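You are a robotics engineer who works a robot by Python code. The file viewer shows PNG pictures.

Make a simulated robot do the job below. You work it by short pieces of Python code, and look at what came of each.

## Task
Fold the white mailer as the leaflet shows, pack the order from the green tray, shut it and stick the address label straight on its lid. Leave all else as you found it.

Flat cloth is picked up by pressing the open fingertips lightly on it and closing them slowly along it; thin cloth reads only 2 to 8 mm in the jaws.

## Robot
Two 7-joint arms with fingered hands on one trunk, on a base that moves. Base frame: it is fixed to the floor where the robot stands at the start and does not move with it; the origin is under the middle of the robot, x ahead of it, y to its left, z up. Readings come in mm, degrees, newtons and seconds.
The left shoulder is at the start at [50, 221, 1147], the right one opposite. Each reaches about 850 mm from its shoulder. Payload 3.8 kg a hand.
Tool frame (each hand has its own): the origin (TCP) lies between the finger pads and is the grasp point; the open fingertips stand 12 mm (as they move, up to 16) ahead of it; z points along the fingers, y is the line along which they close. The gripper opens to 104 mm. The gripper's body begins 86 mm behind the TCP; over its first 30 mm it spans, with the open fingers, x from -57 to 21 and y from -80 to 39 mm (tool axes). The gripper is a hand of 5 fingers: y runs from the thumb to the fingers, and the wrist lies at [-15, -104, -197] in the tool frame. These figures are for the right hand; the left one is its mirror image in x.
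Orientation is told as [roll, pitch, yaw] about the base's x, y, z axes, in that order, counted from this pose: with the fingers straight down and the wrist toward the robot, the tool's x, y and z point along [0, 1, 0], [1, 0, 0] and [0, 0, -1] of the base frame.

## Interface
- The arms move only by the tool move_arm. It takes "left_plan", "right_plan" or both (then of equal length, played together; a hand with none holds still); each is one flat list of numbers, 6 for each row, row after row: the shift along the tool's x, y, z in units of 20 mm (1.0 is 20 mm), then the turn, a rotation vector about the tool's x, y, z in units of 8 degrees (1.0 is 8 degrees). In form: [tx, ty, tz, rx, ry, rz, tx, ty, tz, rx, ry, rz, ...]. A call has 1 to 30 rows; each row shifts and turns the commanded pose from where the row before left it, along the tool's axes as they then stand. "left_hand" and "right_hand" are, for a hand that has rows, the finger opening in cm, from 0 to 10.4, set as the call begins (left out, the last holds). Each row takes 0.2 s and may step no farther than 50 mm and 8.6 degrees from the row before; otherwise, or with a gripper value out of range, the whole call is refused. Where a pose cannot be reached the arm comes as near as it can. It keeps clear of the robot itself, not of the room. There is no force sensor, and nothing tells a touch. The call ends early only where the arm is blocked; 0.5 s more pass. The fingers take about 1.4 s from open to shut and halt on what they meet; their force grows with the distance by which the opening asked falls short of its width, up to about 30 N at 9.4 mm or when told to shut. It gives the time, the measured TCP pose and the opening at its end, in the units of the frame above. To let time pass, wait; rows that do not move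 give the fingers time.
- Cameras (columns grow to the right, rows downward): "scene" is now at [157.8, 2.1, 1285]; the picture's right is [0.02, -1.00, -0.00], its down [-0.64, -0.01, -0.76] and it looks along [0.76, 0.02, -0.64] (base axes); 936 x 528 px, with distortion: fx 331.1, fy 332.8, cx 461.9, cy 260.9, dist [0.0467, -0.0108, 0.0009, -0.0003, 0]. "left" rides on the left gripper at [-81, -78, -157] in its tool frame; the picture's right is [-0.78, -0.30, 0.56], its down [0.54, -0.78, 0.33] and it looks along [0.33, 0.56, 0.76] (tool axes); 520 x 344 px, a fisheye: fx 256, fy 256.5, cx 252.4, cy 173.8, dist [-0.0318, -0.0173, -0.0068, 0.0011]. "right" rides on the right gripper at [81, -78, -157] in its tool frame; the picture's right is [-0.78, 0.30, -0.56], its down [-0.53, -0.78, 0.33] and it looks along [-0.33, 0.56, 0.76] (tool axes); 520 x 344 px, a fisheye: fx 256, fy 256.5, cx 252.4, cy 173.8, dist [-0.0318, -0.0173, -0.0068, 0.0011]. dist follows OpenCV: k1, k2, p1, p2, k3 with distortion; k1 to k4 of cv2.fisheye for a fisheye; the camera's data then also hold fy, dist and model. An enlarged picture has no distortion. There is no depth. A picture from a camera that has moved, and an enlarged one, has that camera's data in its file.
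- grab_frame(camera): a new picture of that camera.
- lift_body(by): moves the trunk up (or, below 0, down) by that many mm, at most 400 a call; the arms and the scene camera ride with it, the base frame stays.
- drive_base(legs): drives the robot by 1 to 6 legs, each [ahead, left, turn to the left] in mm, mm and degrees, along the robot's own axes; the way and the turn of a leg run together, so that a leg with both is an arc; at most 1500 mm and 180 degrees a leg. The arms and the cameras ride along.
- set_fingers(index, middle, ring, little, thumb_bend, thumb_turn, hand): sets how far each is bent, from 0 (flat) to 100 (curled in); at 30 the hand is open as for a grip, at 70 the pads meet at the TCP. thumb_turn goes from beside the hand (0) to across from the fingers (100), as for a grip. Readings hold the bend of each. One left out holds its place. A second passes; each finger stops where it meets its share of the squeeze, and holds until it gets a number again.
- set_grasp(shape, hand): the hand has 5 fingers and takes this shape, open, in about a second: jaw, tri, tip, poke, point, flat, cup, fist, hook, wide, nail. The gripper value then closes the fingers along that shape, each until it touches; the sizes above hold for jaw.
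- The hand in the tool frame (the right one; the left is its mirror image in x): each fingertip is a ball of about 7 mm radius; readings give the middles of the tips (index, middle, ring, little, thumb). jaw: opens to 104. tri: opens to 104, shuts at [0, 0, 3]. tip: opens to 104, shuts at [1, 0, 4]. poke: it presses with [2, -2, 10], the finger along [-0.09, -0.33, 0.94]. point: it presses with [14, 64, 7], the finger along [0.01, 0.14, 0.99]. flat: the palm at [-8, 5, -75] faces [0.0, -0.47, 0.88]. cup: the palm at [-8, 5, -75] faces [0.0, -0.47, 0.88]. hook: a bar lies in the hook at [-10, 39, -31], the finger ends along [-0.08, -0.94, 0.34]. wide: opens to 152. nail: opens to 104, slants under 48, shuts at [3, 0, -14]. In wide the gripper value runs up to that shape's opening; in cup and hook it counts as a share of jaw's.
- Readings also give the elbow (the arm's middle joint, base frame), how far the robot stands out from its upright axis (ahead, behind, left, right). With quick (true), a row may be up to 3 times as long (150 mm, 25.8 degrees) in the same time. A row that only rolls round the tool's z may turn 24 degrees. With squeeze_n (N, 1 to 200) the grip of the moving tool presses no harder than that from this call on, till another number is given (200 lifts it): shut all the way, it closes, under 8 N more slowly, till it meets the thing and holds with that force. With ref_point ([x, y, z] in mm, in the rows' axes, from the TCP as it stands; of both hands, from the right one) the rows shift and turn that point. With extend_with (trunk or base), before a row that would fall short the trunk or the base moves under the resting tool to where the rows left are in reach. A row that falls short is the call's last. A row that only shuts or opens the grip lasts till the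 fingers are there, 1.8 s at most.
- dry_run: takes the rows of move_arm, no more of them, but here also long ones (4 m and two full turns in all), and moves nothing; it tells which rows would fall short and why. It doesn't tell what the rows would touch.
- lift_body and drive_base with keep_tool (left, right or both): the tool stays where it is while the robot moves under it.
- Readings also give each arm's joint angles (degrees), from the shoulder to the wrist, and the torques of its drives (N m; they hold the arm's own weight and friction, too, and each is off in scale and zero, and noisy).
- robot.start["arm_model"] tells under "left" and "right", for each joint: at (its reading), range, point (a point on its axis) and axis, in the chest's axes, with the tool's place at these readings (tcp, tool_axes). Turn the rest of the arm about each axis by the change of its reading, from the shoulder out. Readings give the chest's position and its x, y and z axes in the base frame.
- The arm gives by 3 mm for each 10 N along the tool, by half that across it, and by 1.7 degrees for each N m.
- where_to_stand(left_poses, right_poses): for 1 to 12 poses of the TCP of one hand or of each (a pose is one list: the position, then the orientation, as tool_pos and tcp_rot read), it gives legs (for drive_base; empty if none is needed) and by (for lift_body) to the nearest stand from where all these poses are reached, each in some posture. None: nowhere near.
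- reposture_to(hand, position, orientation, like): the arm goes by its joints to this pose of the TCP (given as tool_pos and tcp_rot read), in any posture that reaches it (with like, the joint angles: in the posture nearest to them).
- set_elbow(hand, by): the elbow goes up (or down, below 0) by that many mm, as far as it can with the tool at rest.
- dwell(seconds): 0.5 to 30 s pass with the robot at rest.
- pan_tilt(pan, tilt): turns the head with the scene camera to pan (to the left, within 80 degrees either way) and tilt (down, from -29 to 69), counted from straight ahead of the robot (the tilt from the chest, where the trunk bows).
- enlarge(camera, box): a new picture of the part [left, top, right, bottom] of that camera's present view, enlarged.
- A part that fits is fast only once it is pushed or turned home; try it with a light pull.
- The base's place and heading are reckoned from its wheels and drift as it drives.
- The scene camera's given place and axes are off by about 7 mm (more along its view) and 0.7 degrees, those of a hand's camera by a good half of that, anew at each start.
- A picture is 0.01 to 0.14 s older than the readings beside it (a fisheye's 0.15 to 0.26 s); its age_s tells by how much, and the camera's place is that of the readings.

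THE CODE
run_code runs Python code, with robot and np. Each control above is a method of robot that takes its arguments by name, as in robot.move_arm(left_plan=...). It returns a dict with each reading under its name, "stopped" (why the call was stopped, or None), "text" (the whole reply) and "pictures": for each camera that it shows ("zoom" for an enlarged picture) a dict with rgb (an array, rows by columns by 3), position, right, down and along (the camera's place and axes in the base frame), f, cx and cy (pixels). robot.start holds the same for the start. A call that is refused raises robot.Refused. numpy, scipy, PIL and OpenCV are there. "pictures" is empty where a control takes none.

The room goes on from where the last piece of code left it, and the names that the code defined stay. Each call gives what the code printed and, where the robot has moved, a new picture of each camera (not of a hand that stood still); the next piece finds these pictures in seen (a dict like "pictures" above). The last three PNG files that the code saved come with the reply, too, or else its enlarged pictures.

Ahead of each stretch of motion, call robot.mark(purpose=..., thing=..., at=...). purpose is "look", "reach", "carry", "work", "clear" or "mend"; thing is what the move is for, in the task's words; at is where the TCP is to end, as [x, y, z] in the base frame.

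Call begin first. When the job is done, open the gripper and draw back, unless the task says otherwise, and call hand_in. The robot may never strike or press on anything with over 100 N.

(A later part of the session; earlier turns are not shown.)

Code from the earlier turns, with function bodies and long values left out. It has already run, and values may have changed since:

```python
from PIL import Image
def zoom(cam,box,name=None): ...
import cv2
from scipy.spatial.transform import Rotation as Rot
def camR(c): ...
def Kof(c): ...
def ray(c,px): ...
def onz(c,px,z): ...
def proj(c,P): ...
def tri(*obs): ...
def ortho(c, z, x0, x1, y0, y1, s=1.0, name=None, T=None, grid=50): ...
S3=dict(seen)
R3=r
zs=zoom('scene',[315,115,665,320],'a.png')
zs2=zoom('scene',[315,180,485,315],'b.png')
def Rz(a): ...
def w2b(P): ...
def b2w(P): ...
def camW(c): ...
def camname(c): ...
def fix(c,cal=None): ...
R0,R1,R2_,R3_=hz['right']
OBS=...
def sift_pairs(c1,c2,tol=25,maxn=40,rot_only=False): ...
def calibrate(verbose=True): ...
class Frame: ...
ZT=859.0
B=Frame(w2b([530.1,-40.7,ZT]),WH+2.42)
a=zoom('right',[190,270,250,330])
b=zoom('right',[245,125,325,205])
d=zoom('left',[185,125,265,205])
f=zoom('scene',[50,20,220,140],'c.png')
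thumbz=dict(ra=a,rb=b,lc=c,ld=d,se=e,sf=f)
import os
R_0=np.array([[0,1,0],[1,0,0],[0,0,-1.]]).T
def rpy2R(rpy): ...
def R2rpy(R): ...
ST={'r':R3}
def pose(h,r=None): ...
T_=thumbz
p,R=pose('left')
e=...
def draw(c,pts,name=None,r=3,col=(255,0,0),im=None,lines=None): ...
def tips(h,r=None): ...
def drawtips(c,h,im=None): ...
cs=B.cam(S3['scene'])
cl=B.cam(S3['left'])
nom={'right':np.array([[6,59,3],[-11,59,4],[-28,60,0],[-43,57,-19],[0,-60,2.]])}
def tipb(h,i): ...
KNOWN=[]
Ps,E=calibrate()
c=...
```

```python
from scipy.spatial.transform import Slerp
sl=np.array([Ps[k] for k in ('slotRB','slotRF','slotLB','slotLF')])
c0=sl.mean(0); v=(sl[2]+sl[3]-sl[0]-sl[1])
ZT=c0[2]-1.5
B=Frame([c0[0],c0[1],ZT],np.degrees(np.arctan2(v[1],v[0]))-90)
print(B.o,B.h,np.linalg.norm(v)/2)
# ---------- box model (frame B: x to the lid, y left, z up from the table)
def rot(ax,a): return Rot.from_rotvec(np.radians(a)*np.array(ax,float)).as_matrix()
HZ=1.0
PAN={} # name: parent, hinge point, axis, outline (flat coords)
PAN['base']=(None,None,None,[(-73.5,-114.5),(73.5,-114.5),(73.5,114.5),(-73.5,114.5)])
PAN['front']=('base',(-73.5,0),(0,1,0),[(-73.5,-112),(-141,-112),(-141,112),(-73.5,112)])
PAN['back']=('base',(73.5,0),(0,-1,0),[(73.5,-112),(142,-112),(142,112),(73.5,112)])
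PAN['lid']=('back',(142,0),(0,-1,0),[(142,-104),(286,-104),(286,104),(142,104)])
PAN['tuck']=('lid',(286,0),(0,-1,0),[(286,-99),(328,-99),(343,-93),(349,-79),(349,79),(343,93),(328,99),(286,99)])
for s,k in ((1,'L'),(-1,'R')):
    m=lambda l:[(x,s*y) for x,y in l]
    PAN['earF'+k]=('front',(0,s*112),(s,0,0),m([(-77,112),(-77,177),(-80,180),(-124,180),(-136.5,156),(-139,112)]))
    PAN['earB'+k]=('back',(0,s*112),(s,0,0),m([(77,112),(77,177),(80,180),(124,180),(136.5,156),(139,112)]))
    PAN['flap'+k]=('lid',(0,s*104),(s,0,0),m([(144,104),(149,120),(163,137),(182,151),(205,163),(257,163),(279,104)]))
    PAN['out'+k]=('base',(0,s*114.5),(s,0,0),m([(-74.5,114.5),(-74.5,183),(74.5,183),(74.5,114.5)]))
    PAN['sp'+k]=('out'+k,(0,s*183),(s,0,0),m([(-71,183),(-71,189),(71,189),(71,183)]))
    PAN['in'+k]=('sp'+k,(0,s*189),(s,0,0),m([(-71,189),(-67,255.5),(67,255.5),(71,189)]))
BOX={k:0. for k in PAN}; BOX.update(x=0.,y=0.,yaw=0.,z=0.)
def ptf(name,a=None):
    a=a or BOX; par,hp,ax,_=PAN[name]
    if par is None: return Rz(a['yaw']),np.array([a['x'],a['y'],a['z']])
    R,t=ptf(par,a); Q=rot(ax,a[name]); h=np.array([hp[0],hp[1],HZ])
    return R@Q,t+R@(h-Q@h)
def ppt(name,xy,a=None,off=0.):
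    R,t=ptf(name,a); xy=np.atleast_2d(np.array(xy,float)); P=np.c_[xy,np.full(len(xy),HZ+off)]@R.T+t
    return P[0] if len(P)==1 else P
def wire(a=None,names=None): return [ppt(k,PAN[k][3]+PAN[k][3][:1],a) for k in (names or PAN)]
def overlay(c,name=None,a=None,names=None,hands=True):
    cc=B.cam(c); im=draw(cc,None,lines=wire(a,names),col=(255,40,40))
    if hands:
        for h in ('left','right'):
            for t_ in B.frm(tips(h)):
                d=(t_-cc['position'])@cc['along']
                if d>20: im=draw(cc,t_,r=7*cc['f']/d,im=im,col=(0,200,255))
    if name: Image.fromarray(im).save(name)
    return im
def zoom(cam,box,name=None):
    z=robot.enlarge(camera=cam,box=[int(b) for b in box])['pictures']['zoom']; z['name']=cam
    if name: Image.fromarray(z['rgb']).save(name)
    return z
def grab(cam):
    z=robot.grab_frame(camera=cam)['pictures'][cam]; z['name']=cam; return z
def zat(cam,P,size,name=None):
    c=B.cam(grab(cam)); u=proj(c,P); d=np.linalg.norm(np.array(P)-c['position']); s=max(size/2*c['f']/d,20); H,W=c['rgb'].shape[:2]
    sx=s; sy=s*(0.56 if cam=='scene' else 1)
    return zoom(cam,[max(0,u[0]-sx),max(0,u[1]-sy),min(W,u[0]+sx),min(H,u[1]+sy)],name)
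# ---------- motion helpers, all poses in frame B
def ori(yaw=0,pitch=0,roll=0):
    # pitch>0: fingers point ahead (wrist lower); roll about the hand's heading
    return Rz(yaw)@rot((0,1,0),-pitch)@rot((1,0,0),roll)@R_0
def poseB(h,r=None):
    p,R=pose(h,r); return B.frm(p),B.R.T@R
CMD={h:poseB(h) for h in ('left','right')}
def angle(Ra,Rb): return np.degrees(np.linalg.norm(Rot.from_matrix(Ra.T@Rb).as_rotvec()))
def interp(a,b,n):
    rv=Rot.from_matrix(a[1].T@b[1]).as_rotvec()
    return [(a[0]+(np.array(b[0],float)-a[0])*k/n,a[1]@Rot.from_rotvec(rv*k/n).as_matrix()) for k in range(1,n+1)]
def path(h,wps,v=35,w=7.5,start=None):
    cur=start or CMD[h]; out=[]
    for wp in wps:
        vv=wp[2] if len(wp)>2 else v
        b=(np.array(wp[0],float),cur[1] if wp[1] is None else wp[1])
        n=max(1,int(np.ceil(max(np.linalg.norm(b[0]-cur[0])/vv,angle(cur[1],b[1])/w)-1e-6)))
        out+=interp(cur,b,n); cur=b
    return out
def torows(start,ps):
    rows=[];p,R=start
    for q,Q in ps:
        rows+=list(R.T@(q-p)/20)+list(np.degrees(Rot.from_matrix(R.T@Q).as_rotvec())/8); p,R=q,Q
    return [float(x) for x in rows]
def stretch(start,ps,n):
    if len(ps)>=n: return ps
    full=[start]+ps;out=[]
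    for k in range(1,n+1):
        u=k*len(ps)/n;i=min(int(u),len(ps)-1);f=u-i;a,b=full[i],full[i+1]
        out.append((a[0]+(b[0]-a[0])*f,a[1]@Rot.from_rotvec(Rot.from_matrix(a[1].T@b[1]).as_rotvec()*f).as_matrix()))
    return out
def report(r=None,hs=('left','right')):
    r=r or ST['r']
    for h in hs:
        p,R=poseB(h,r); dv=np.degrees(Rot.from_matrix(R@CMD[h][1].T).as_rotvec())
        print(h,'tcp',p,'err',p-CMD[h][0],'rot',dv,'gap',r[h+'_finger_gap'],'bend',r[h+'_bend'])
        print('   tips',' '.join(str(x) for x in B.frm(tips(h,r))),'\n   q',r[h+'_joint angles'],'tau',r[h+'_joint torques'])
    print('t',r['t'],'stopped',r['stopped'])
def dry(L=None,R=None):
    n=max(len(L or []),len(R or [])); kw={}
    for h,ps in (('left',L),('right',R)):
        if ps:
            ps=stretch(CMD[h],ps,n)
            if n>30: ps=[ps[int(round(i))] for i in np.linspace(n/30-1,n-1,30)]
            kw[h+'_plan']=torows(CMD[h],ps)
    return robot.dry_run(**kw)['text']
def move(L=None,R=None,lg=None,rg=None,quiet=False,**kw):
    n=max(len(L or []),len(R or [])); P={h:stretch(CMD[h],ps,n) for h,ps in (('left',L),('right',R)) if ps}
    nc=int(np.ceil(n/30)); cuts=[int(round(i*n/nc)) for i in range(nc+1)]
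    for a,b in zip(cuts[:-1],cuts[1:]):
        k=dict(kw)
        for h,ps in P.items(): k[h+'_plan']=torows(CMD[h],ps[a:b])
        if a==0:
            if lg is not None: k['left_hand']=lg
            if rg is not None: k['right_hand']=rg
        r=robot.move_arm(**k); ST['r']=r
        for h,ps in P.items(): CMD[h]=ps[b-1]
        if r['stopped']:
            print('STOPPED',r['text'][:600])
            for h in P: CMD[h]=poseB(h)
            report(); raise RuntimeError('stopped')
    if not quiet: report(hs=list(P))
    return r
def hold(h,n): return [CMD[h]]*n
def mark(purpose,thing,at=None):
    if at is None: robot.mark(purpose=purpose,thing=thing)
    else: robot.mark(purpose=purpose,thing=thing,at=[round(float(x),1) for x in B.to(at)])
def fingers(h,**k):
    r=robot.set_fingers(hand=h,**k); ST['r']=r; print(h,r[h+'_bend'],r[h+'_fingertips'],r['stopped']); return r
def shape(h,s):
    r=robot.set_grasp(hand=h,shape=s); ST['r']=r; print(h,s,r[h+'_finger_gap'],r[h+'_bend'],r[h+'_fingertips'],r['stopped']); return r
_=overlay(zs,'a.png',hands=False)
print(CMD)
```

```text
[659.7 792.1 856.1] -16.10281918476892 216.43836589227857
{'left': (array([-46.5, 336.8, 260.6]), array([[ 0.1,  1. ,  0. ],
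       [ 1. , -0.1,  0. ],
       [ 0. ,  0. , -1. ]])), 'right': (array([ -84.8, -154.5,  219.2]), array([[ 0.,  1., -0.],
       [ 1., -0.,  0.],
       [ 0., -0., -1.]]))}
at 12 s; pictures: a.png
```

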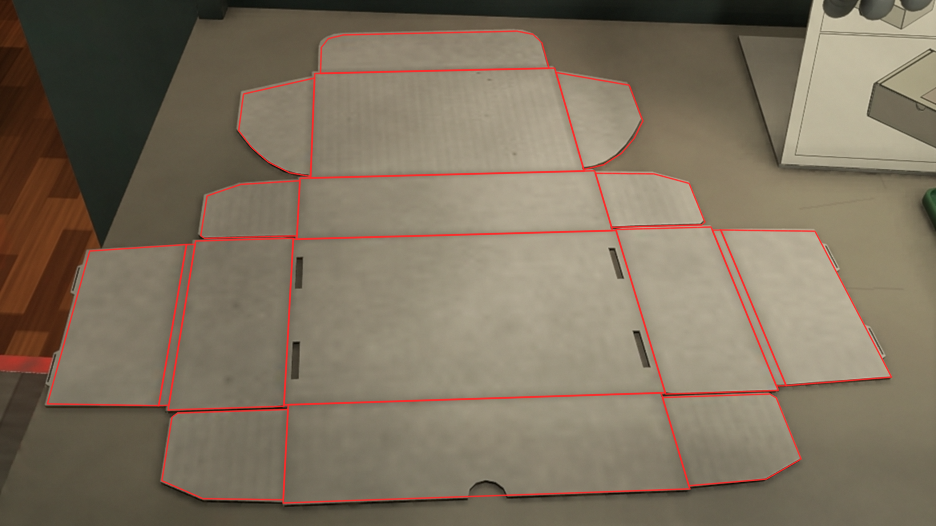

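```python
AM=robot.start['arm_model']
def fk(h,q):
    m=AM[h];R=np.eye(3);t=np.zeros(3);pts=[];axs=[]
    for i in range(7):
        a=np.array(m['axis'][i]);a=a/np.linalg.norm(a);p=np.array(m['point'][i])
        pts.append(R@p+t);axs.append(R@a)
        Q=Rot.from_rotvec(a*np.radians(q[i]-m['at'][i])).as_matrix()
        t=t+R@(p-Q@p);R=R@Q
    return R@np.array(m['tcp'])+t,R@np.array(m['tool_axes']).T,np.array(pts),np.array(axs)
def chestB(r=None):
    r=r or ST['r'];return B.frm(r['chest position']),B.R.T@np.array(r['chest axes']).T
def fkB(h,q,ch=None):
    c,C=ch or chestB();p,R,pts,axs=fk(h,q);return c+C@p,C@R,pts@C.T+c,axs@C.T
def ik(h,p,R,q0=None,ch=None,it=60):
    q=np.array(ST['r'][h+'_joint angles'] if q0 is None else q0,float);rg=np.array(AM[h]['range']);mid=rg.mean(1);hw=(rg[:,1]-rg[:,0])/2
    ch=ch or chestB()
    for _ in range(it):
        pp,RR,pts,axs=fkB(h,q,ch)
        e=np.r_[(p-pp)/200,Rot.from_matrix(R@RR.T).as_rotvec()]
        J=np.vstack([np.cross(axs,pp-pts).T/200,axs.T])
        Ji=J.T@np.linalg.inv(J@J.T+1e-3*np.eye(6))
        u=(q-mid)/hw
        dq=Ji@e+(np.eye(7)-Ji@J)@(-0.15*u**5)
        dq=np.degrees(dq);dq*=min(1,15/max(1e-9,np.abs(dq).max()))
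        q=np.clip(q+dq,rg[:,0]+1,rg[:,1]-1)
    pp,RR,pts,axs=fkB(h,q,ch)
    return q,np.linalg.norm(p-pp),angle(R,RR),pts
def tryik(h,p,R,q0=None):
    q,ep,er,pts=ik(h,np.array(p,float),R,q0)
    print(h,np.array(p),'q',np.round(q).astype(int),'err %.1f %.1f'%(ep,er),'elbow',np.round(pts[3]),'wrist',np.round(pts[5]));return q
for h in ('left','right'):
    print(fkB(h,ST['r'][h+'_joint angles'])[0],CMD[h][0])
print(chestB()[0])
for y,pt in [(0,0),(0,20),(0,45),(30,20),(30,45),(60,20),(90,20)]: print(y,pt,end=' ');tryik('right',[-130,-50,20],ori(y,pt))
for y,pt in [(0,0),(-45,0),(-70,0),(-90,0),(-90,20)]: print(y,pt,end=' ');tryik('left',[10,70,12],ori(y,pt))
for y,pt in [(-45,20),(-70,20),(-90,20),(-90,45),(-90,70)]: print(y,pt,end=' ');tryik('left',[220,170,12],ori(y,pt))
```

```text
[-47.1 338.8 260.4] [-46.5 336.8 260.6]
[ -84.1 -153.5  219.3] [ -84.8 -154.5  219.2]
[-519.9   62.6  296. ]
0 0 right [-130  -50   20] q [  91   52  -99  137 -141   80  -92] err 0.0 0.0 elbow [-304. -384.  261.] wrist [-234.  -65.  217.]
0 20 right [-130  -50   20] q [ 111   43 -131  143 -163   84  -63] err 17.1 4.9 elbow [-276. -356.  322.] wrist [-289.  -66.  168.]
0 45 right [-130  -50   20] q [ 129  -19 -146  142 -155  106    2] err 98.5 13.8 elbow [-241.  -64.  408.] wrist [-374.  -15.  111.]
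30 20 right [-130  -50   20] q [  30   68  -49  143 -161   46 -132] err 0.0 0.0 elbow [-439. -426.  177.] wrist [-266. -146.  170.]
30 45 right [-130  -50   20] q [ -22   39  -11  139 -163   14 -170] err 2.0 1.3 elbow [-591. -336.   77.] wrist [-307. -170.   86.]
60 20 right [-130  -50   20] q [  66   75  -79  129  -94   24 -171] err 18.2 26.9 elbow [-414. -439.  239.] wrist [-197. -200.  172.]
90 20 right [-130  -50   20] q [  30   34  -20  107  -88   83 -171] err 44.7 66.5 elbow [-383. -323.   72.] wrist [ -92. -210.  178.]
0 0 left [10 70 12] q [ 68  29 -70 104  31 -87  69] err 0.0 0.0 elbow [-225.  384.  165.] wrist [-94.  85. 209.]
-45 0 left [10 70 12] q [ 59  33 -55 101  52 -68  12] err 0.0 0.0 elbow [-251.  408.  141.] wrist [-53. 154. 209.]
-70 0 left [10 70 12] q [ 61  31 -54  91  72 -69 -22] err 0.0 0.0 elbow [-242.  400.  148.] wrist [-12. 173. 209.]
-90 0 left [10 70 12] q [ 66  28 -56  80  86 -75 -47] err 0.0 0.0 elbow [-226.  383.  162.] wrist [ 25. 174. 209.]
-90 20 left [10 70 12] q [ 51  27 -38  80  93 -72 -61] err 0.0 0.0 elbow [-263.  387.  111.] wrist [ 25. 236. 162.]
-45 20 left [220 170  12] q [ 66  18 -32  44  75 -49 -48] err 0.0 0.0 elbow [-213.  342.  161.] wrist [114. 298. 162.]
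-70 20 left [220 170  12] q [ 85   7 -27   3  85 -70 -90] err 41.3 1.5 elbow [-179.  288.  250.] wrist [138. 317. 165.]
-90 20 left [220 170  12] q [  86    7  -30    3   84  -86 -100] err 88.3 4.4 elbow [-178.  289.  257.] wrist [141. 322. 180.]
-90 45 left [220 170  12] q [  72   13  -15   18   99  -91 -100] err 109.5 3.3 elbow [-197.  328.  192.] wrist [122. 367. 118.]
-90 70 left [220 170  12] q [  73   12   -2    3  112 -100 -108] err 136.9 5.9 elbow [-196.  328.  195.] wrist [ 93. 384.  47.]
at 12 s; pictures: none, as the robot has not moved
```

```python
qR=[75,57,-40,127,64,-103,54]
print(fkB('right',qR)[0])
for y,pt in [(0,0),(0,20),(20,20),(30,20),(30,35),(45,20),(60,20),(90,20)]: print(y,pt,end=' ');q=tryik('right',[-110,-60,35],ori(y,pt),qR)
for P,y,pt in [((0,-230,40),70,20),((0,-230,40),90,20),((0,-110,25),90,0),((-60,-220,40),20,20),((60,-110,150),60,45),((60,0,260),0,60)]: print(y,pt,end=' ');q=tryik('right',P,ori(y,pt),qR)
```

```text
[ -82.4 -158.2  220. ]
0 0 right [-110  -60   35] q [ 71  53 -75 134  38 -86  75] err 0.0 0.0 elbow [-323. -385.  206.] wrist [-214.  -75.  232.]
0 20 right [-110  -60   35] q [ 43  53 -64 143   1 -84  73] err 0.0 0.0 elbow [-379. -384.  138.] wrist [-276.  -75.  185.]
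20 20 right [-110  -60   35] q [ 38  65 -55 143  14 -57  58] err 0.0 0.0 elbow [-418. -420.  175.] wrist [-260. -131.  185.]
30 20 right [-110  -60   35] q [ 37  69 -51 140  26 -45  46] err 0.0 0.0 elbow [-430. -429.  190.] wrist [-246. -156.  185.]
30 35 right [-110  -60   35] q [ 21  73 -47 141 -12 -30  72] err 0.0 0.0 elbow [-464. -436.  194.] wrist [-274. -172.  137.]
45 20 right [-110  -60   35] q [ 38  72 -49 134  54 -33  16] err 0.0 0.0 elbow [-434. -434.  204.] wrist [-216. -188.  185.]
60 20 right [-110  -60   35] q [ 37  69 -44 126  87 -36 -24] err 0.0 0.0 elbow [-426. -429.  192.] wrist [-180. -211.  185.]
90 20 right [-110  -60   35] q [ 39  50 -35 107 107 -70 -61] err 0.0 0.0 elbow [-381. -381.  132.] wrist [ -95. -226.  185.]
70 20 right [   0 -230   40] q [ 44  51 -24  79 108 -76 -68] err 0.0 0.0 elbow [-369. -386.  149.] wrist [ -42. -391.  190.]
90 20 right [   0 -230   40] q [ 61  45 -40  59 114 -94 -87] err 0.0 0.0 elbow [-312. -363.  177.] wrist [  15. -396.  190.]
90 0 right [   0 -110   25] q [ 69  41 -57  80  99 -80 -63] err 0.0 0.0 elbow [-286. -344.  189.] wrist [  15. -214.  222.]
20 20 right [ -60 -220   40] q [ 35  91 -47 128  41 -23  44] err 0.0 0.0 elbow [-481. -453.  284.] wrist [-210. -291.  190.]
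60 45 right [  60 -110  150] q [ 41  34 -12  89 103 -61 -56] err 0.0 0.0 elbow [-341. -324.   99.] wrist [ -34. -302.  216.]
0 60 right [ 60   0 260] q [ 63  31 -59 121 -22 -72  68] err 0.0 0.0 elbow [-276. -302.  151.] wrist [-163.  -15.  268.]
at 12 s; pictures: none, as the robot has not moved
```

```python
P=np.array([-90,-70,130.]);Rr=ori(25,20)
q1=tryik('right',P,Rr,qR);q0=np.array(ST['r']['right_joint angles'])
for u in np.linspace(0,1,6): print(np.round(fkB('right',q0+(q1-q0)*u)[0]))
mark('reach','front wall of the white mailer',P)
r=robot.reposture_to(hand='right',position=[float(x) for x in B.to(P)],orientation=[float(x) for x in R2rpy(B.R@Rr)],like=[float(x) for x in q1])
ST['r']=r;CMD['right']=(P,Rr);report()
r=shape('right','nail')
```

```text
right [-90. -70. 130.] q [ 52  68 -46 142  43 -59  46] err 0.0 0.0 elbow [-402. -429.  213.] wrist [-234. -154.  280.]
[ -84. -154.  219.]
[-151.    8.  247.]
[-179.   63.  363.]
[-100.   22.  409.]
[-31. -36. 300.]
[-90. -70. 130.]
left tcp [-46.6 337.9 259.3] err [-0.1  1.1 -1.3] rot [-0.1  0.  -0. ] gap 103.9 bend [30.0, 30.0, 30.0, 30.0, 30.0, 97.0]
   tips [ 10.5 328.4 256.2] [ 13.  345.5 255.4] [ 15.  363.4 259.6] [ 11.5 378.4 278.3] [-105.7  340.5  257.4] 
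   q [60.8, 57.4, -13.2, 118.9, 63.9, -108.6, 32.9] tau [10.61, 4.64, 5.84, 1.31, -0.48, 0.64, 0.09]
right tcp [-90.8 -69.9 129.9] err [-0.8  0.1 -0.1] rot [-0.   0.1  0.2] gap 103.8 bend [30.0, 30.0, 30.0, 30.0, 30.0, 97.0]
   tips [-42.4 -40.9 147.1] [-35.  -55.3 146.6] [-27.8 -71.7 149.9] [-30.2 -88.2 166.7] [-140.3  -94.   108.9] 
   q [50.6, 67.8, -44.3, 142.4, 42.8, -59.0, 45.1] tau [9.76, 2.85, 7.11, 1.72, -0.63, 0.78, -0.07]
t 16.1 stopped None
right nail 103.4 [31.0, 90.0, 92.0, 92.0, 30.0, 97.0] [[0.8, 58.2, 2.8], [-9.2, -4.1, -42.8], [-24.3, -7.2, -49.7], [-36.8, -9.2, -55.5], [-0.7, -58.9, 1.0]] None
at 17 s; pictures: scene, right
```

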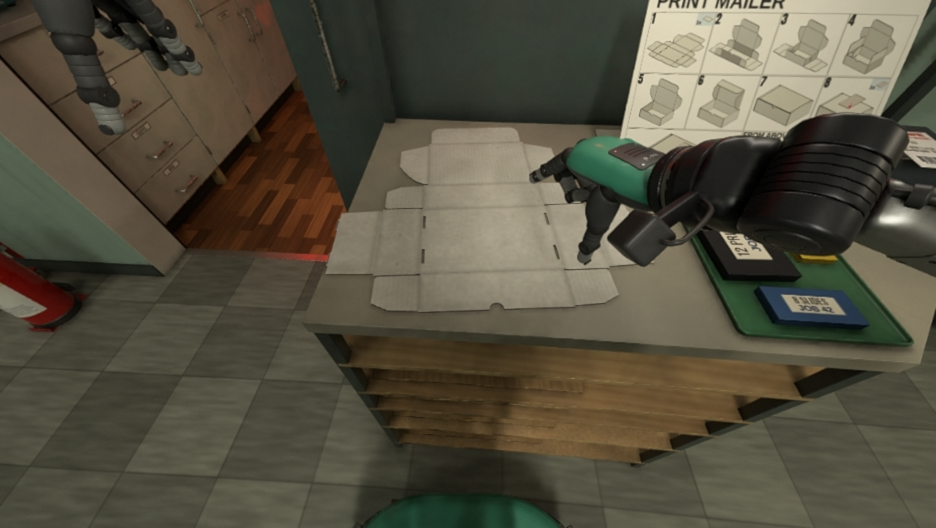

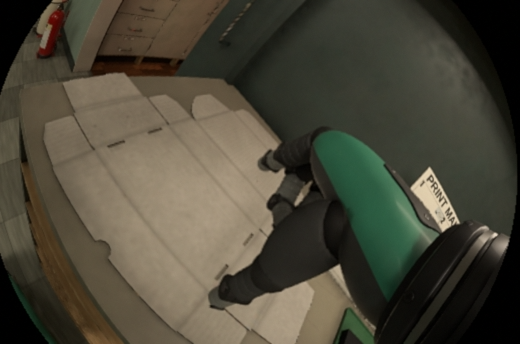

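```python
S4={k:dict(v,name=k) for k,v in seen.items()}
PL=np.array([8,62,22.]);RL=ori(-60,0)
Lp=path('left',[((-10,170,130),ori(-35,0)),((8,70,45),RL),(PL,RL,20)],v=45)
PR=np.array([-135,-35,42.])
Rp=path('right',[(PR,ori(25,20))],v=30)
print(dry(Lp,Rp))
mark('reach','base and front wall of the white mailer',PR)
r=move(Lp,Rp,lg=6,rg=4)
print(r['right_fingertips'],r['left_fingertips'])
```

```text
right hand would fall short: row 4, 6, 8, 10 (row 4: joint 4 at its end (1 is at the shoulder); short by 11.0 mm and 0.0 degrees; the last pose is in reach with the trunk moved by 50.0 mm; with extend_with the robot looks for a place from which the rows are in reach)
left fingertips at the last pose, as now bent (base frame): [[693.0, 793.0, 875.0], [709.0, 796.0, 874.0], [726.0, 799.0, 878.0], [740.0, 805.0, 897.0], [670.0, 908.0, 876.0]]
right fingertips at the last pose, as now bent (base frame): [[574.0, 805.0, 915.0], [503.0, 784.0, 937.0], [499.0, 767.0, 942.0], [498.0, 755.0, 948.0], [466.0, 787.0, 876.0]]
left tcp [-17.2 203.2 154.4] err [-25.2 141.2 132.4] rot [ 0.   0.  31.5] gap 58.7 bend [47.0, 46.0, 46.0, 47.0, 49.0, 100.0]
   tips [ 12.3 180.2 150. ] [ 21.6 195.2 150.1] [ 29.3 208.9 153.6] [ 37.8 221.7 166.1] [-47.9 219.3 151. ] 
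   q [58.2, 48.3, -32.1, 118.0, 60.9, -89.5, 22.2] tau [12.47, 3.51, 6.57, 2.67, -0.43, 0.58, 0.08]
right tcp [-99.1 -61.2 105.9] err [ 35.9 -26.2  63.9] rot [-0.1  0.1  0.2] gap 42.5 bend [64.0, 93.0, 95.0, 96.0, 41.0, 100.0]
   tips [-80.3 -51.  128.4] [-112.   -76.9  148.8] [-111.6  -94.4  154.7] [-110.2 -106.2  162.3] [-129.8  -73.6  109.7] 
   q [48.1, 67.5, -47.9, 143.8, 35.8, -57.9, 48.3] tau [8.99, 2.91, 6.55, 2.61, -0.63, 0.84, -0.07]
t 18.3 stopped None
[[1.2, 27.7, -13.9], [-8.8, -2.7, -46.6], [-24.8, -7.4, -54.5], [-36.1, -8.3, -62.9], [1.9, -29.8, -14.8]] [[-6.1, 36.9, 4.4], [11.5, 37.9, 4.3], [27.2, 38.1, 0.8], [42.5, 39.5, -11.7], [-0.5, -34.7, 3.4]]
at 18 s; pictures: scene, right, left
```

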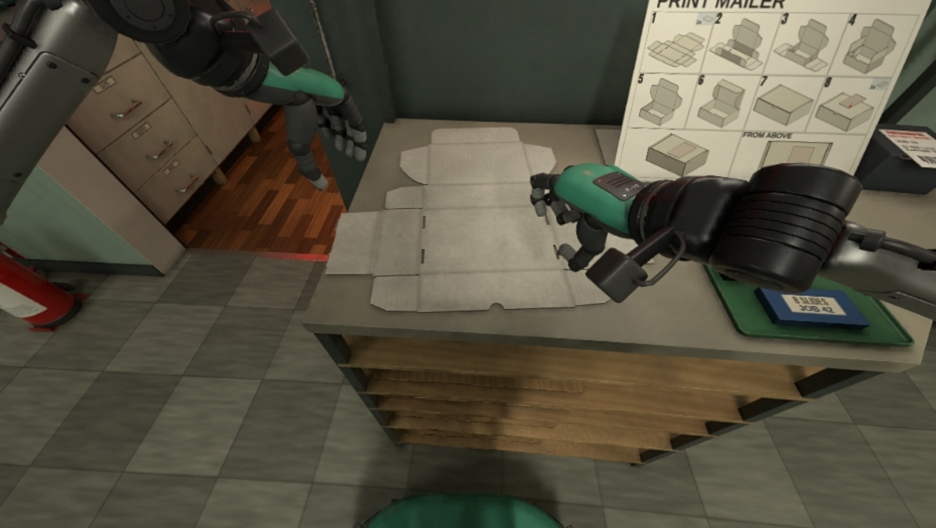

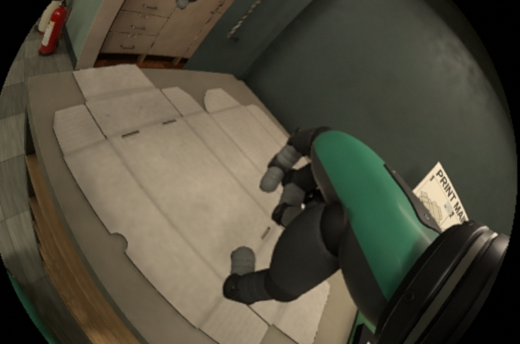

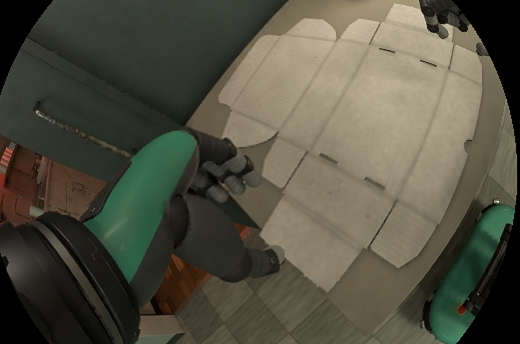

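```python
print(r['text'][:500])
CMD={h:poseB(h) for h in ('left','right')}
S5={k:dict(v,name=k) for k,v in seen.items()}
a=zoom('right',[205,235,290,320]);b=zoom('right',[245,130,320,205])
Image.fromarray(np.hstack([drawtips(a,'right'),drawtips(b,'right')])).save('a.png')
e=zoom('scene',[510,165,650,285]);Image.fromarray(drawtips(e,'right')).save('b.png')
nz=dict(a=a,b=b,e=e,r=ST['r'])
l1=zoom('left',[300,130,410,240]);l2=zoom('left',[360,10,470,120]);r1=zoom('right',[95,85,195,185]);r2=zoom('right',[70,180,170,280])
Image.fromarray(np.vstack([np.hstack([overlay(l1),overlay(l2)]),np.hstack([overlay(r1),overlay(r2)])])).save('c.png')
```

```text
t: 18.3
left_tool_pos: [699.5, 992.1, 1010.5]
left_tcp_rot: [0.0, 0.0, -44.6]
left_finger_gap: 58.7
left_shape: jaw
left_bend: [47.0, 46.0, 46.0, 47.0, 49.0, 100.0]
left_fingertips: [[-6.1, 36.9, 4.4], [11.5, 37.9, 4.3], [27.2, 38.1, 0.8], [42.5, 39.5, -11.7], [-0.5, -34.7, 3.4]]
left_joint angles: [58.2, 48.3, -32.1, 118.0, 60.9, -89.5, 22.2]
left_joint torques: [12.47, 3.51, 6.57, 2.67, -0.43, 0.58, 0.08]
left_elbow: [517.0, 1331.2, 1033.6]
right_tool_pos: [547.5, 760.8, 962.0]
right_tcp_rot:
at 18 s; pictures: a.png, b.png, c.png
```

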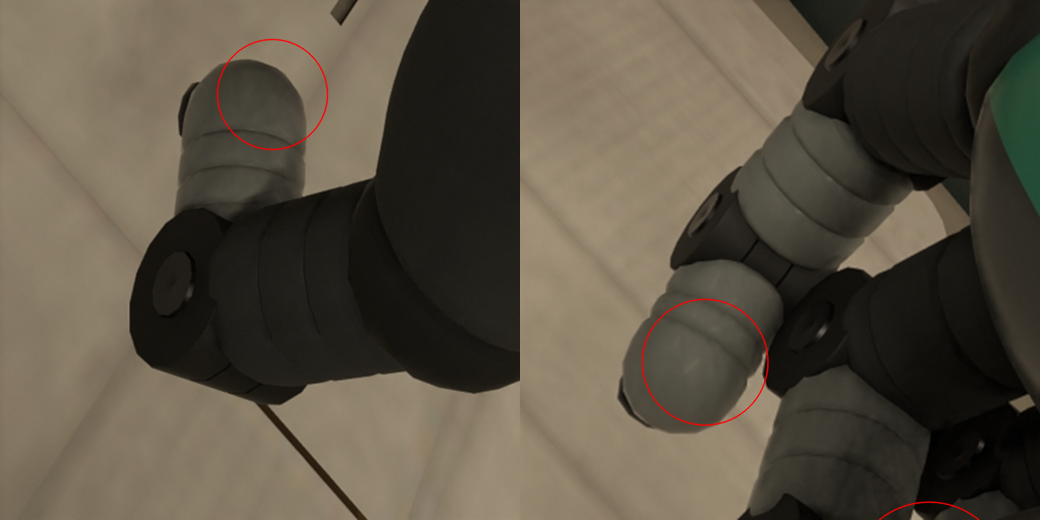

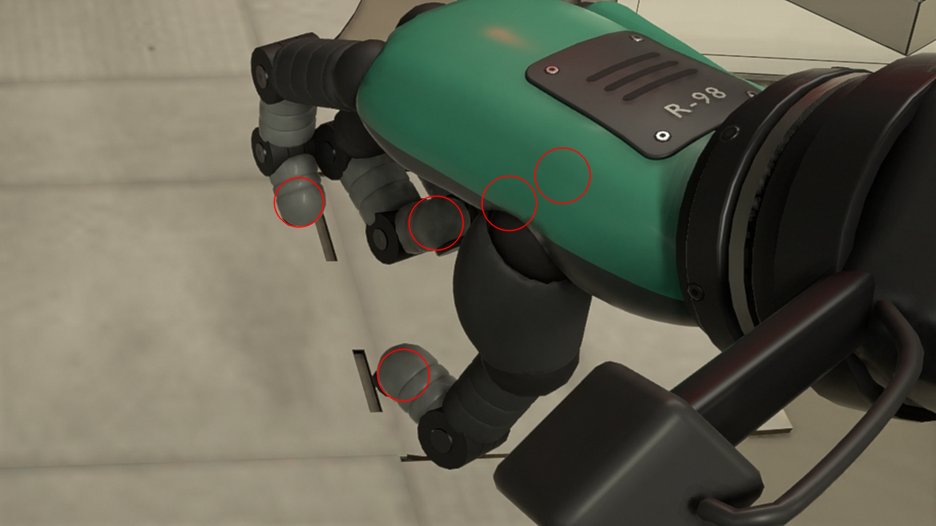

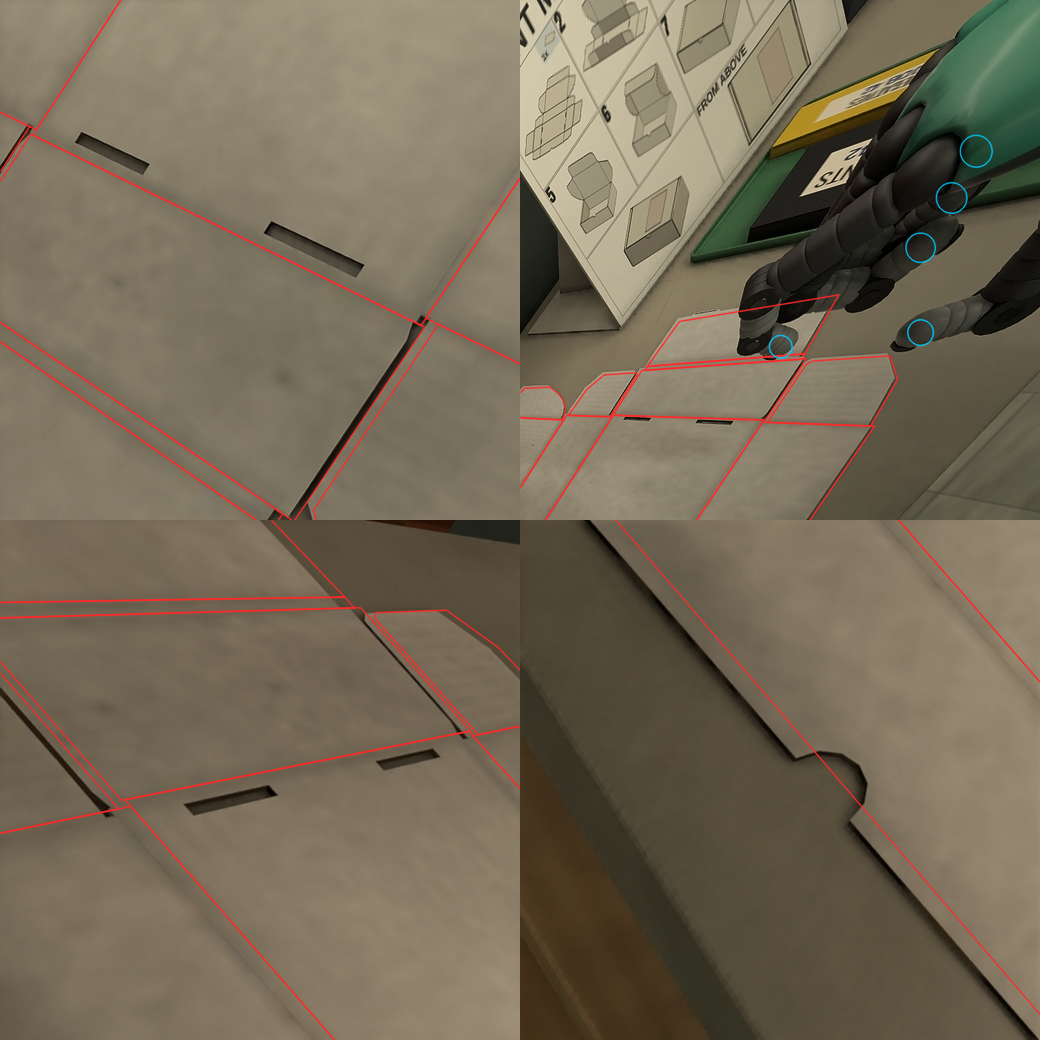

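```python
print(r['text'][500:])
OBS['slotLB']+=[(l1,(112.5,153)),(r1,(408,239.5))];OBS['slotLF']+=[(l1,(314,249)),(r1,(230.5,280))]
OBS['slotRB']+=[(l2,(117,419))];OBS['slotRF']+=[(l2,(195,422))]
OBS['notchL']=[(zs2,(814,502)),(r2,(275,238)),(R3_,(270,269))];OBS['notchR']=[(zs2,(875,499)),(r2,(329,301)),(R3_,(314,283))]
OBS['leafL']+=[(l2,(100,326))]
Ps,E=calibrate()
for k in Ps:
    if not (k[0] in 'ab' and k[1].isdigit()): print(k,B.frm(Ps[k]),round(E[k],1),end=' | ')
p,R=pose('right')
print()
for n_,o in {'IP':[(nz['a'],(172,284)),(nz['e'],(443,440)),(l2,(490,316))],'nail':[(nz['a'],(186,105)),(nz['e'],(376,379)),(l2,(382,347))]}.items():
    P,e=tri(*[(fix(c),px) for c,px in o]);print(n_,(P-p)@R,e)
zz=zat('left',B.frm(tips('right'))[4],70);Image.fromarray(drawtips(zz,'right')).save('a.png')
```

```text
[-0.1, -19.9, 9.1]
right_finger_gap: 42.5
right_shape: nail
right_bend: [64.0, 93.0, 95.0, 96.0, 41.0, 100.0]
right_fingertips: [[1.2, 27.7, -13.9], [-8.8, -2.7, -46.6], [-24.8, -7.4, -54.5], [-36.1, -8.3, -62.9], [1.9, -29.8, -14.8]]
right_joint angles: [48.1, 67.5, -47.9, 143.8, 35.8, -57.9, 48.3]
right_joint torques: [8.99, 2.91, 6.55, 2.61, -0.63, 0.84, -0.07]
right_elbow: [151.1, 494.6, 1060.7]
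right hand out of reach, approached as far as the arm can: row 4 (row 4: joint 4 at its end (1 is at the shoulder); short by 11.0 mm and 0.0 degrees)
left joints allow a turn about the tool's z of: [180.0, -160.0]
right joints allow a turn about the tool's z of: [0.0, -230.0]
trunk travel left (down, up): [-225.0, 231.0]
robot x, y, heading: [168.3, 998.8, -18.8]
stands out: [578.0, 378.0, 508.0, 552.0]
chest position: [178.7, 996.3, 1153.0]
chest axes: [[0.936, -0.3227, -0.1403], [0.326, 0.9454, 0.0003], [0.1325, -0.046, 0.9901]]
head pan, tilt: [0.1, 42.0]
scene [-3.18, 8.73, 0.17, -0.56, -0.32, -0.39] [1.08, 0.93, 0.63, 0.11, 0.11, 0.04]
left [-2.48, 1.36, -3.16, -0.35, -0.26, -0.2] [0.83, 0.8, 0.95, 0.13, 0.14, 0.08]
right [4.52, 0.67, 4.76, -0.11, -0.42, 0.16] [0.68, 0.8, 0.79, 0.13, 0.13, 0.09]
slotRB [  41.5 -110.4   -2.5] 1.0 | slotRF [ -36.5 -111.2   -3.2] 1.2 | slotLB [ 40.6 108.2  -3.3] 2.4 | slotLF [-37.3 107.8  -4.1] 2.2 | RinF [ -63.4 -261.3   -6.6] 0.1 | RinB [  68.  -257.5   -0.4] 0.5 | RoutB [  78.8 -186.6   -4.2] 0.3 | RoutF [ -72.5 -186.9   -3.9] 0.1 | earFRa [-120.7 -185.5   -7.8] 0.2 | earFRb [-134.  -160.8   -6.5] 0.3 | fwR [-138.6 -116.2   -7.3] 0.1 | fwL [-139.9  111.9   -6.6] 0.6 | LinF [-67.  256.8  -2.3] 0.8 | LinB [ 67.3 257.   -0.6] 0.6 | LoutF [-74.1 184.   -2.9] 0.4 | LoutB [ 75.3 184.7  -1.5] 0.0 | earFLa [-123.5  180.4   -4.3] 1.0 | flapLa [259.6 164.   -1. ] 1.1 | flapLb [206.3 163.3  -0.4] 1.1 | flapRa [ 260.5 -163.8   -1.3] 0.5 | flapRb [ 209.4 -165.    -2.2] 0.6 | lidL [287.2 104.6  -0.5] 0.5 | lidR [ 291.6 -105.4   -3.3] 0.3 | spot [165.5 -55.7  -1.7] 0.4 | earBRa [ 126.9 -182.4   -1.9] 0.4 | earBLa [123.6 181.6   0.5] 0.4 | earBLb [137.1 157.7  -0.3] 0.8 | leafL [ 143.  -257.1    1. ] 1.6 | lab0 [ 165.5 -729.8   69.3] 1.5 | lab1 [ 149.4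 -804.5   69.8] 1.6 | lab2 [  38.3 -782.3   68.9] 1.6 | lab3 [  53.2 -707.3   68.7] 1.9 | yel0 [ -81.  -472.6   12.9] 1.5 | yel1 [  69.1 -538.5   11.2] 2.0 | blue0 [-181.5 -372.6   15.8] 0.0 | blue1 [-193.8 -476.5   12.8] 0.6 | notchL [-140.3    9.4   -5.2] 1.2 | notchR [-140.   -13.    -5.3] 2.1 | 
IP [  5.8 -53.3 -19.4] [0.8, 1.2, 0.4]
nail [  3.7 -29.3  -5. ] [2.6, 1.6, 1.3]
at 18 s; pictures: a.png
```

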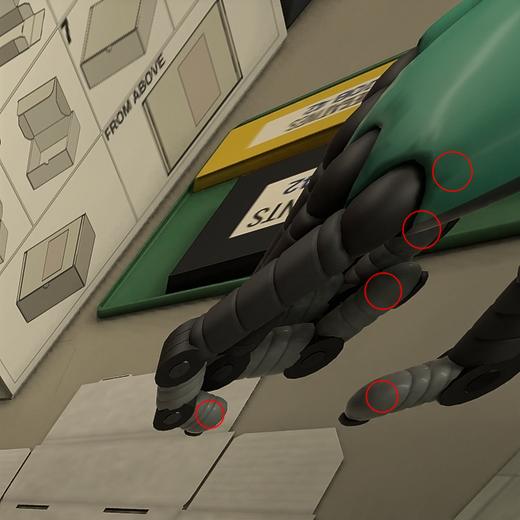

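```python
def move(L=None,R=None,lg=None,rg=None,quiet=False,check=True,**kw):
    if check:
        t_=dry(L,R)
        if 'fall short' in t_: print(t_); raise RuntimeError('dry run')
    n=max(len(L or []),len(R or [])); P={h:stretch(CMD[h],ps,n) for h,ps in (('left',L),('right',R)) if ps}
    nc=int(np.ceil(n/30)); cuts=[int(round(i*n/nc)) for i in range(nc+1)]
    for a,b in zip(cuts[:-1],cuts[1:]):
        k=dict(kw)
        for h,ps in P.items(): k[h+'_plan']=torows(CMD[h],ps[a:b])
        if a==0:
            if lg is not None: k['left_hand']=lg
            if rg is not None: k['right_hand']=rg
        r=robot.move_arm(**k); ST['r']=r
        for h,ps in P.items(): CMD[h]=ps[b-1]
        odd=[l for l in r['text'].split('\n') if any(w in l for w in ('reach','short','block','stop'))]
        if r['stopped'] or odd:
            print('STOPPED',r['stopped'],odd)
            for h in P: CMD[h]=poseB(h)
            report(); raise RuntimeError('stopped')
    if not quiet: report(hs=list(P))
    return r
PL=np.array([8,62,6.]);RL=ori(-60,0)
Lp=path('left',[((5,80,50),RL),((8,62,20),RL,25),(PL,RL,5)],v=45)
PR=np.array([-122,-40,15.])
tryik('right',PR,ori(20,0))
Rp=path('right',[((-108,-52,70),ori(23,5)),(PR,ori(20,0))],v=20)
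print(dry(Lp,Rp))
mark('reach','base and front wall of the white mailer',PR)
r=move(Lp,Rp)
print(r['right_fingertips'],r['left_fingertips'])
```

```text
right [-122.  -40.   15.] q [ 56  54 -65 135  38 -75  52] err 0.0 0.0 elbow [-349. -388.  172.] wrist [-215.  -90.  212.]
every row is in reach
left fingertips at the last pose, as now bent (base frame): [[687.0, 814.0, 860.0], [704.0, 817.0, 860.0], [720.0, 820.0, 864.0], [735.0, 822.0, 876.0], [676.0, 885.0, 860.0]]
right fingertips at the last pose, as now bent (base frame): [[559.0, 792.0, 885.0], [529.0, 779.0, 918.0], [526.0, 763.0, 926.0], [525.0, 752.0, 933.0], [502.0, 789.0, 886.0]]
left tcp [ 6.9 62.6  8.4] err [-1.1  0.6  2.4] rot [-0.3 -0.2  0. ] gap 59.7 bend [47.0, 47.0, 47.0, 47.0, 47.0, 100.0]
   tips [19.5 27.4  4.4] [34.8 36.7  4.6] [49.2 43.8  9.2] [62.7 50.1 20.4] [-12.2  95.    5.7] 
   q [54.9, 28.3, -47.9, 95.4, 59.3, -71.0, -10.3] tau [12.26, 0.72, 5.02, 4.6, -0.02, 0.32, 0.04]
right tcp [-123.2  -38.9   15.7] err [-1.2  1.1  0.7] rot [ 0.2  0.1 -0.1] gap 40.5 bend [64.0, 93.0, 95.0, 96.0, 43.0, 100.0]
   tips [-98.5 -28.1  29.1] [-122.7  -48.3   62.3] [-121.6  -65.    70.1] [-117.8  -76.5   77.9] [-150.1  -46.    30.8] 
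   q [49.7, 51.9, -58.3, 134.8, 36.0, -77.5, 49.0] tau [9.83, 2.24, 6.92, 4.29, -0.67, 0.77, -0.01]
t 20.8 stopped None
[[1.8, 26.9, -13.4], [-8.8, -2.7, -46.6], [-24.8, -7.4, -54.5], [-36.9, -7.7, -62.3], [2.6, -27.7, -15.1]] [[-6.7, 36.8, 4.2], [11.2, 36.4, 4.0], [27.3, 37.5, -0.6], [42.1, 38.8, -11.8], [-0.3, -37.6, 2.5]]
at 21 s; pictures: scene, right, left
```

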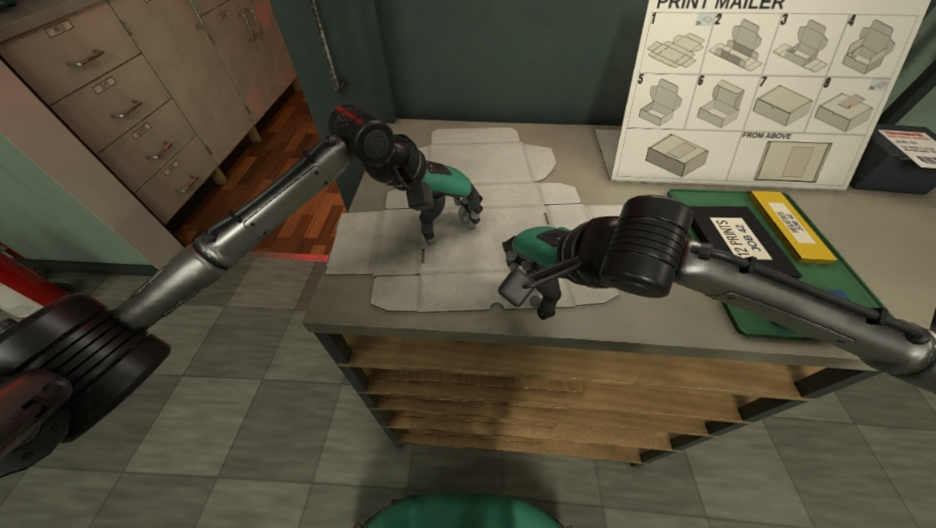

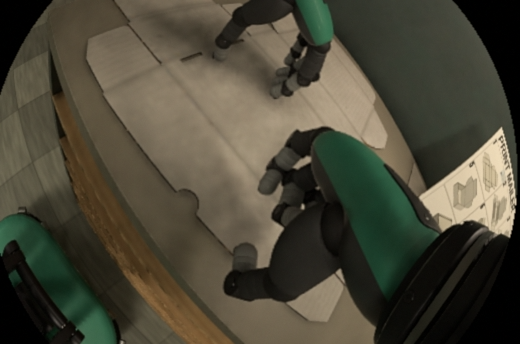

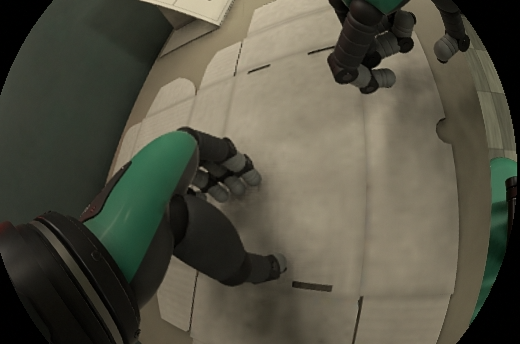

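```python
sl=np.array([Ps[k] for k in ('slotRB','slotRF','slotLB','slotLF')]);print(B.frm(sl.mean(0)))
BOX.update(x=2.1,y=-1.4,z=-4.6)
a=zat('right',B.frm(tips('left'))[[0,4]].mean(0),130);b=zat('left',B.frm(tips('right'))[4]-[0,0,15],90)
c=zat('right',B.frm(tips('right'))[4]-[0,0,15],90);d=zat('left',[-38,100,0],90)
Image.fromarray(np.vstack([np.hstack([overlay(a),overlay(b)]),np.hstack([overlay(c),overlay(d)])])).save('a.png')
e=zoom('scene',[400,200,600,330]);_=overlay(e,'b.png')
v6=dict(a=a,b=b,c=c,d=d,e=e)
```

```text
[ 2.1 -1.4 -3.3]
at 21 s; pictures: a.png, b.png
```

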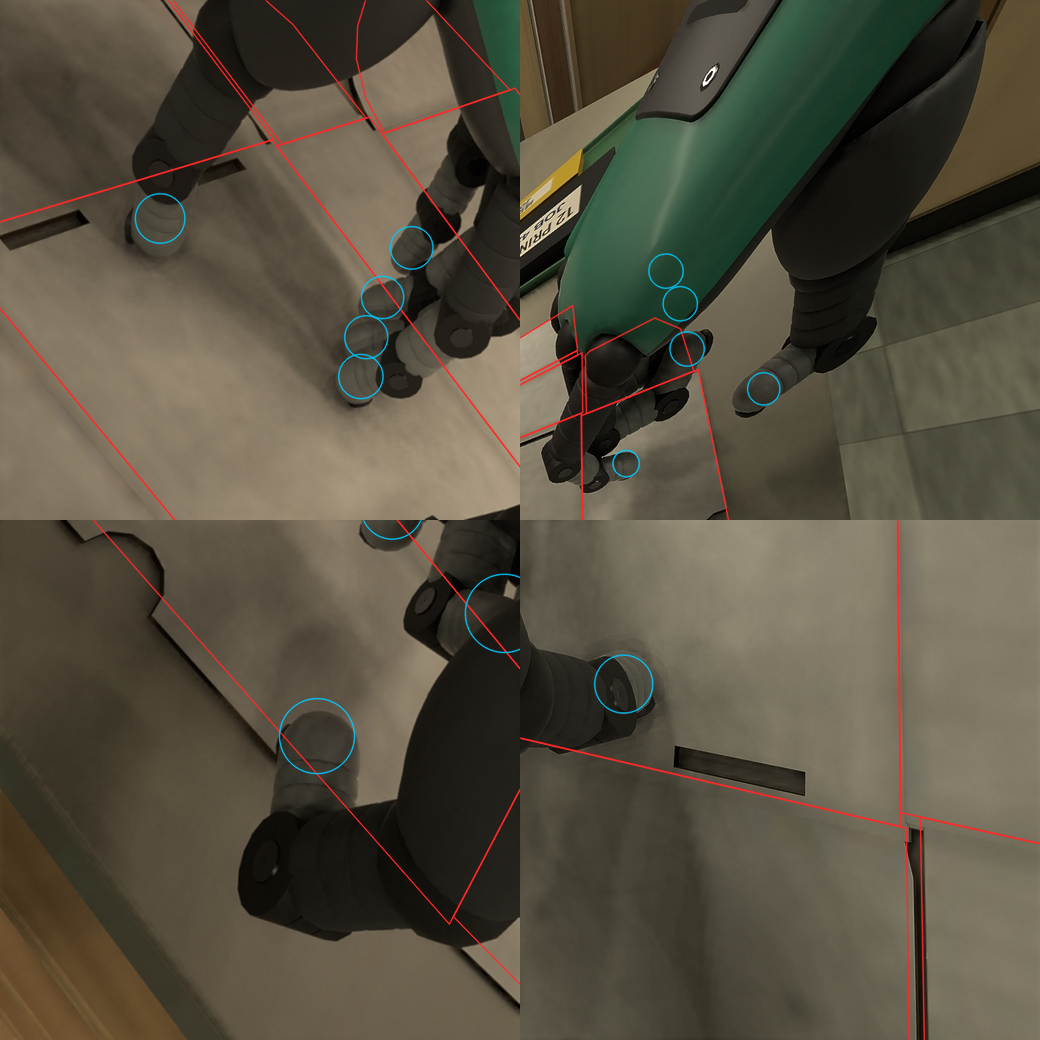

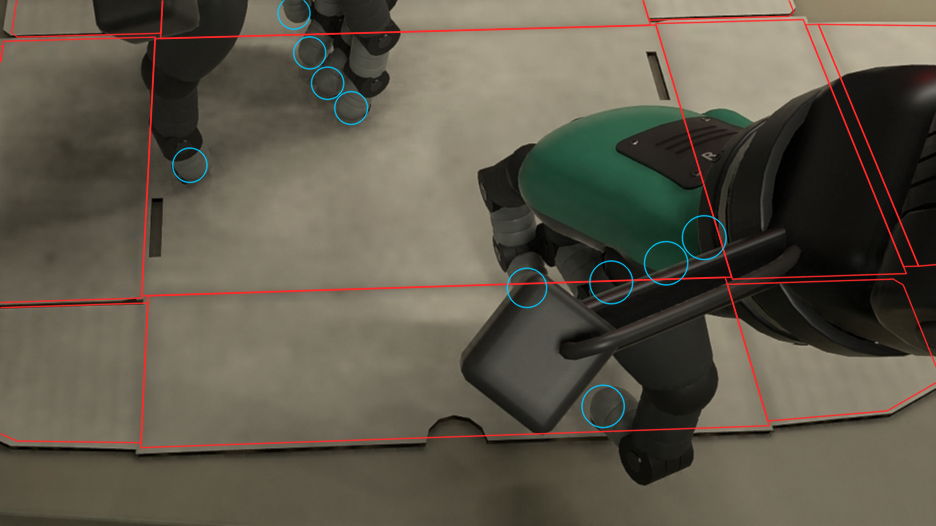

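```python
def shiftB(d,dyaw=0):
    global B
    nb=Frame(B.to(d),B.h+dyaw)
    for h in CMD: CMD[h]=(nb.frm(B.to(CMD[h][0])),nb.R.T@B.R@CMD[h][1])
    B=nb
shiftB([1.0,-1.4,-4.7]);BOX.update(x=0,y=0,z=0)
mark('reach','front wall of the white mailer',[-133,-42,-4])
r=fingers('right',index=92)
Rp=path('right',[((-133,-42,8),None),((-133,-42,-4),None,4)],v=15)
r=move(R=Rp)
print(r['right_fingertips'])
def pair(P,size=70,name='a.png',cams=('left','right'),ov=False):
    zs_=[zat(c,P,size) for c in cams]
    ims=[overlay(z) if ov else z['rgb'] for z in zs_]
    H=max(i.shape[0] for i in ims); ims=[np.pad(i,((0,H-i.shape[0]),(0,0),(0,0))) for i in ims]
    Image.fromarray(np.hstack(ims)).save(name); return zs_
_=pair(B.frm(tips('right'))[4]+[8,0,-5],60)
```

```text
right [86.0, 93.0, 95.0, 96.0, 43.0, 100.0] [[5.8, -6.3, -33.7], [-8.8, -2.7, -46.6], [-24.8, -7.4, -54.5], [-36.9, -7.7, -62.3], [0.7, -28.4, -15.4]] None
right tcp [-134.4  -40.9   -3.6] err [-1.4  1.1  0.4] rot [0.3 0.  0. ] gap 16.3 bend [92.0, 93.0, 95.0, 96.0, 43.0, 100.0]
   tips [-149.2  -41.1   39.3] [-133.9  -50.3   43. ] [-132.8  -67.    50.8] [-129.   -78.5   58.5] [-161.3  -50.    11.8] 
   q [46.4, 53.4, -59.9, 135.2, 32.1, -74.6, 49.8] tau [9.28, 2.1, 6.13, 4.8, -0.63, 0.72, -0.02]
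t 23.6 stopped None
[[5.1, -14.0, -42.9], [-8.8, -2.7, -46.6], [-24.8, -7.4, -54.5], [-36.9, -7.7, -62.3], [0.7, -28.4, -15.4]]
at 24 s; pictures: scene, right, a.png
```

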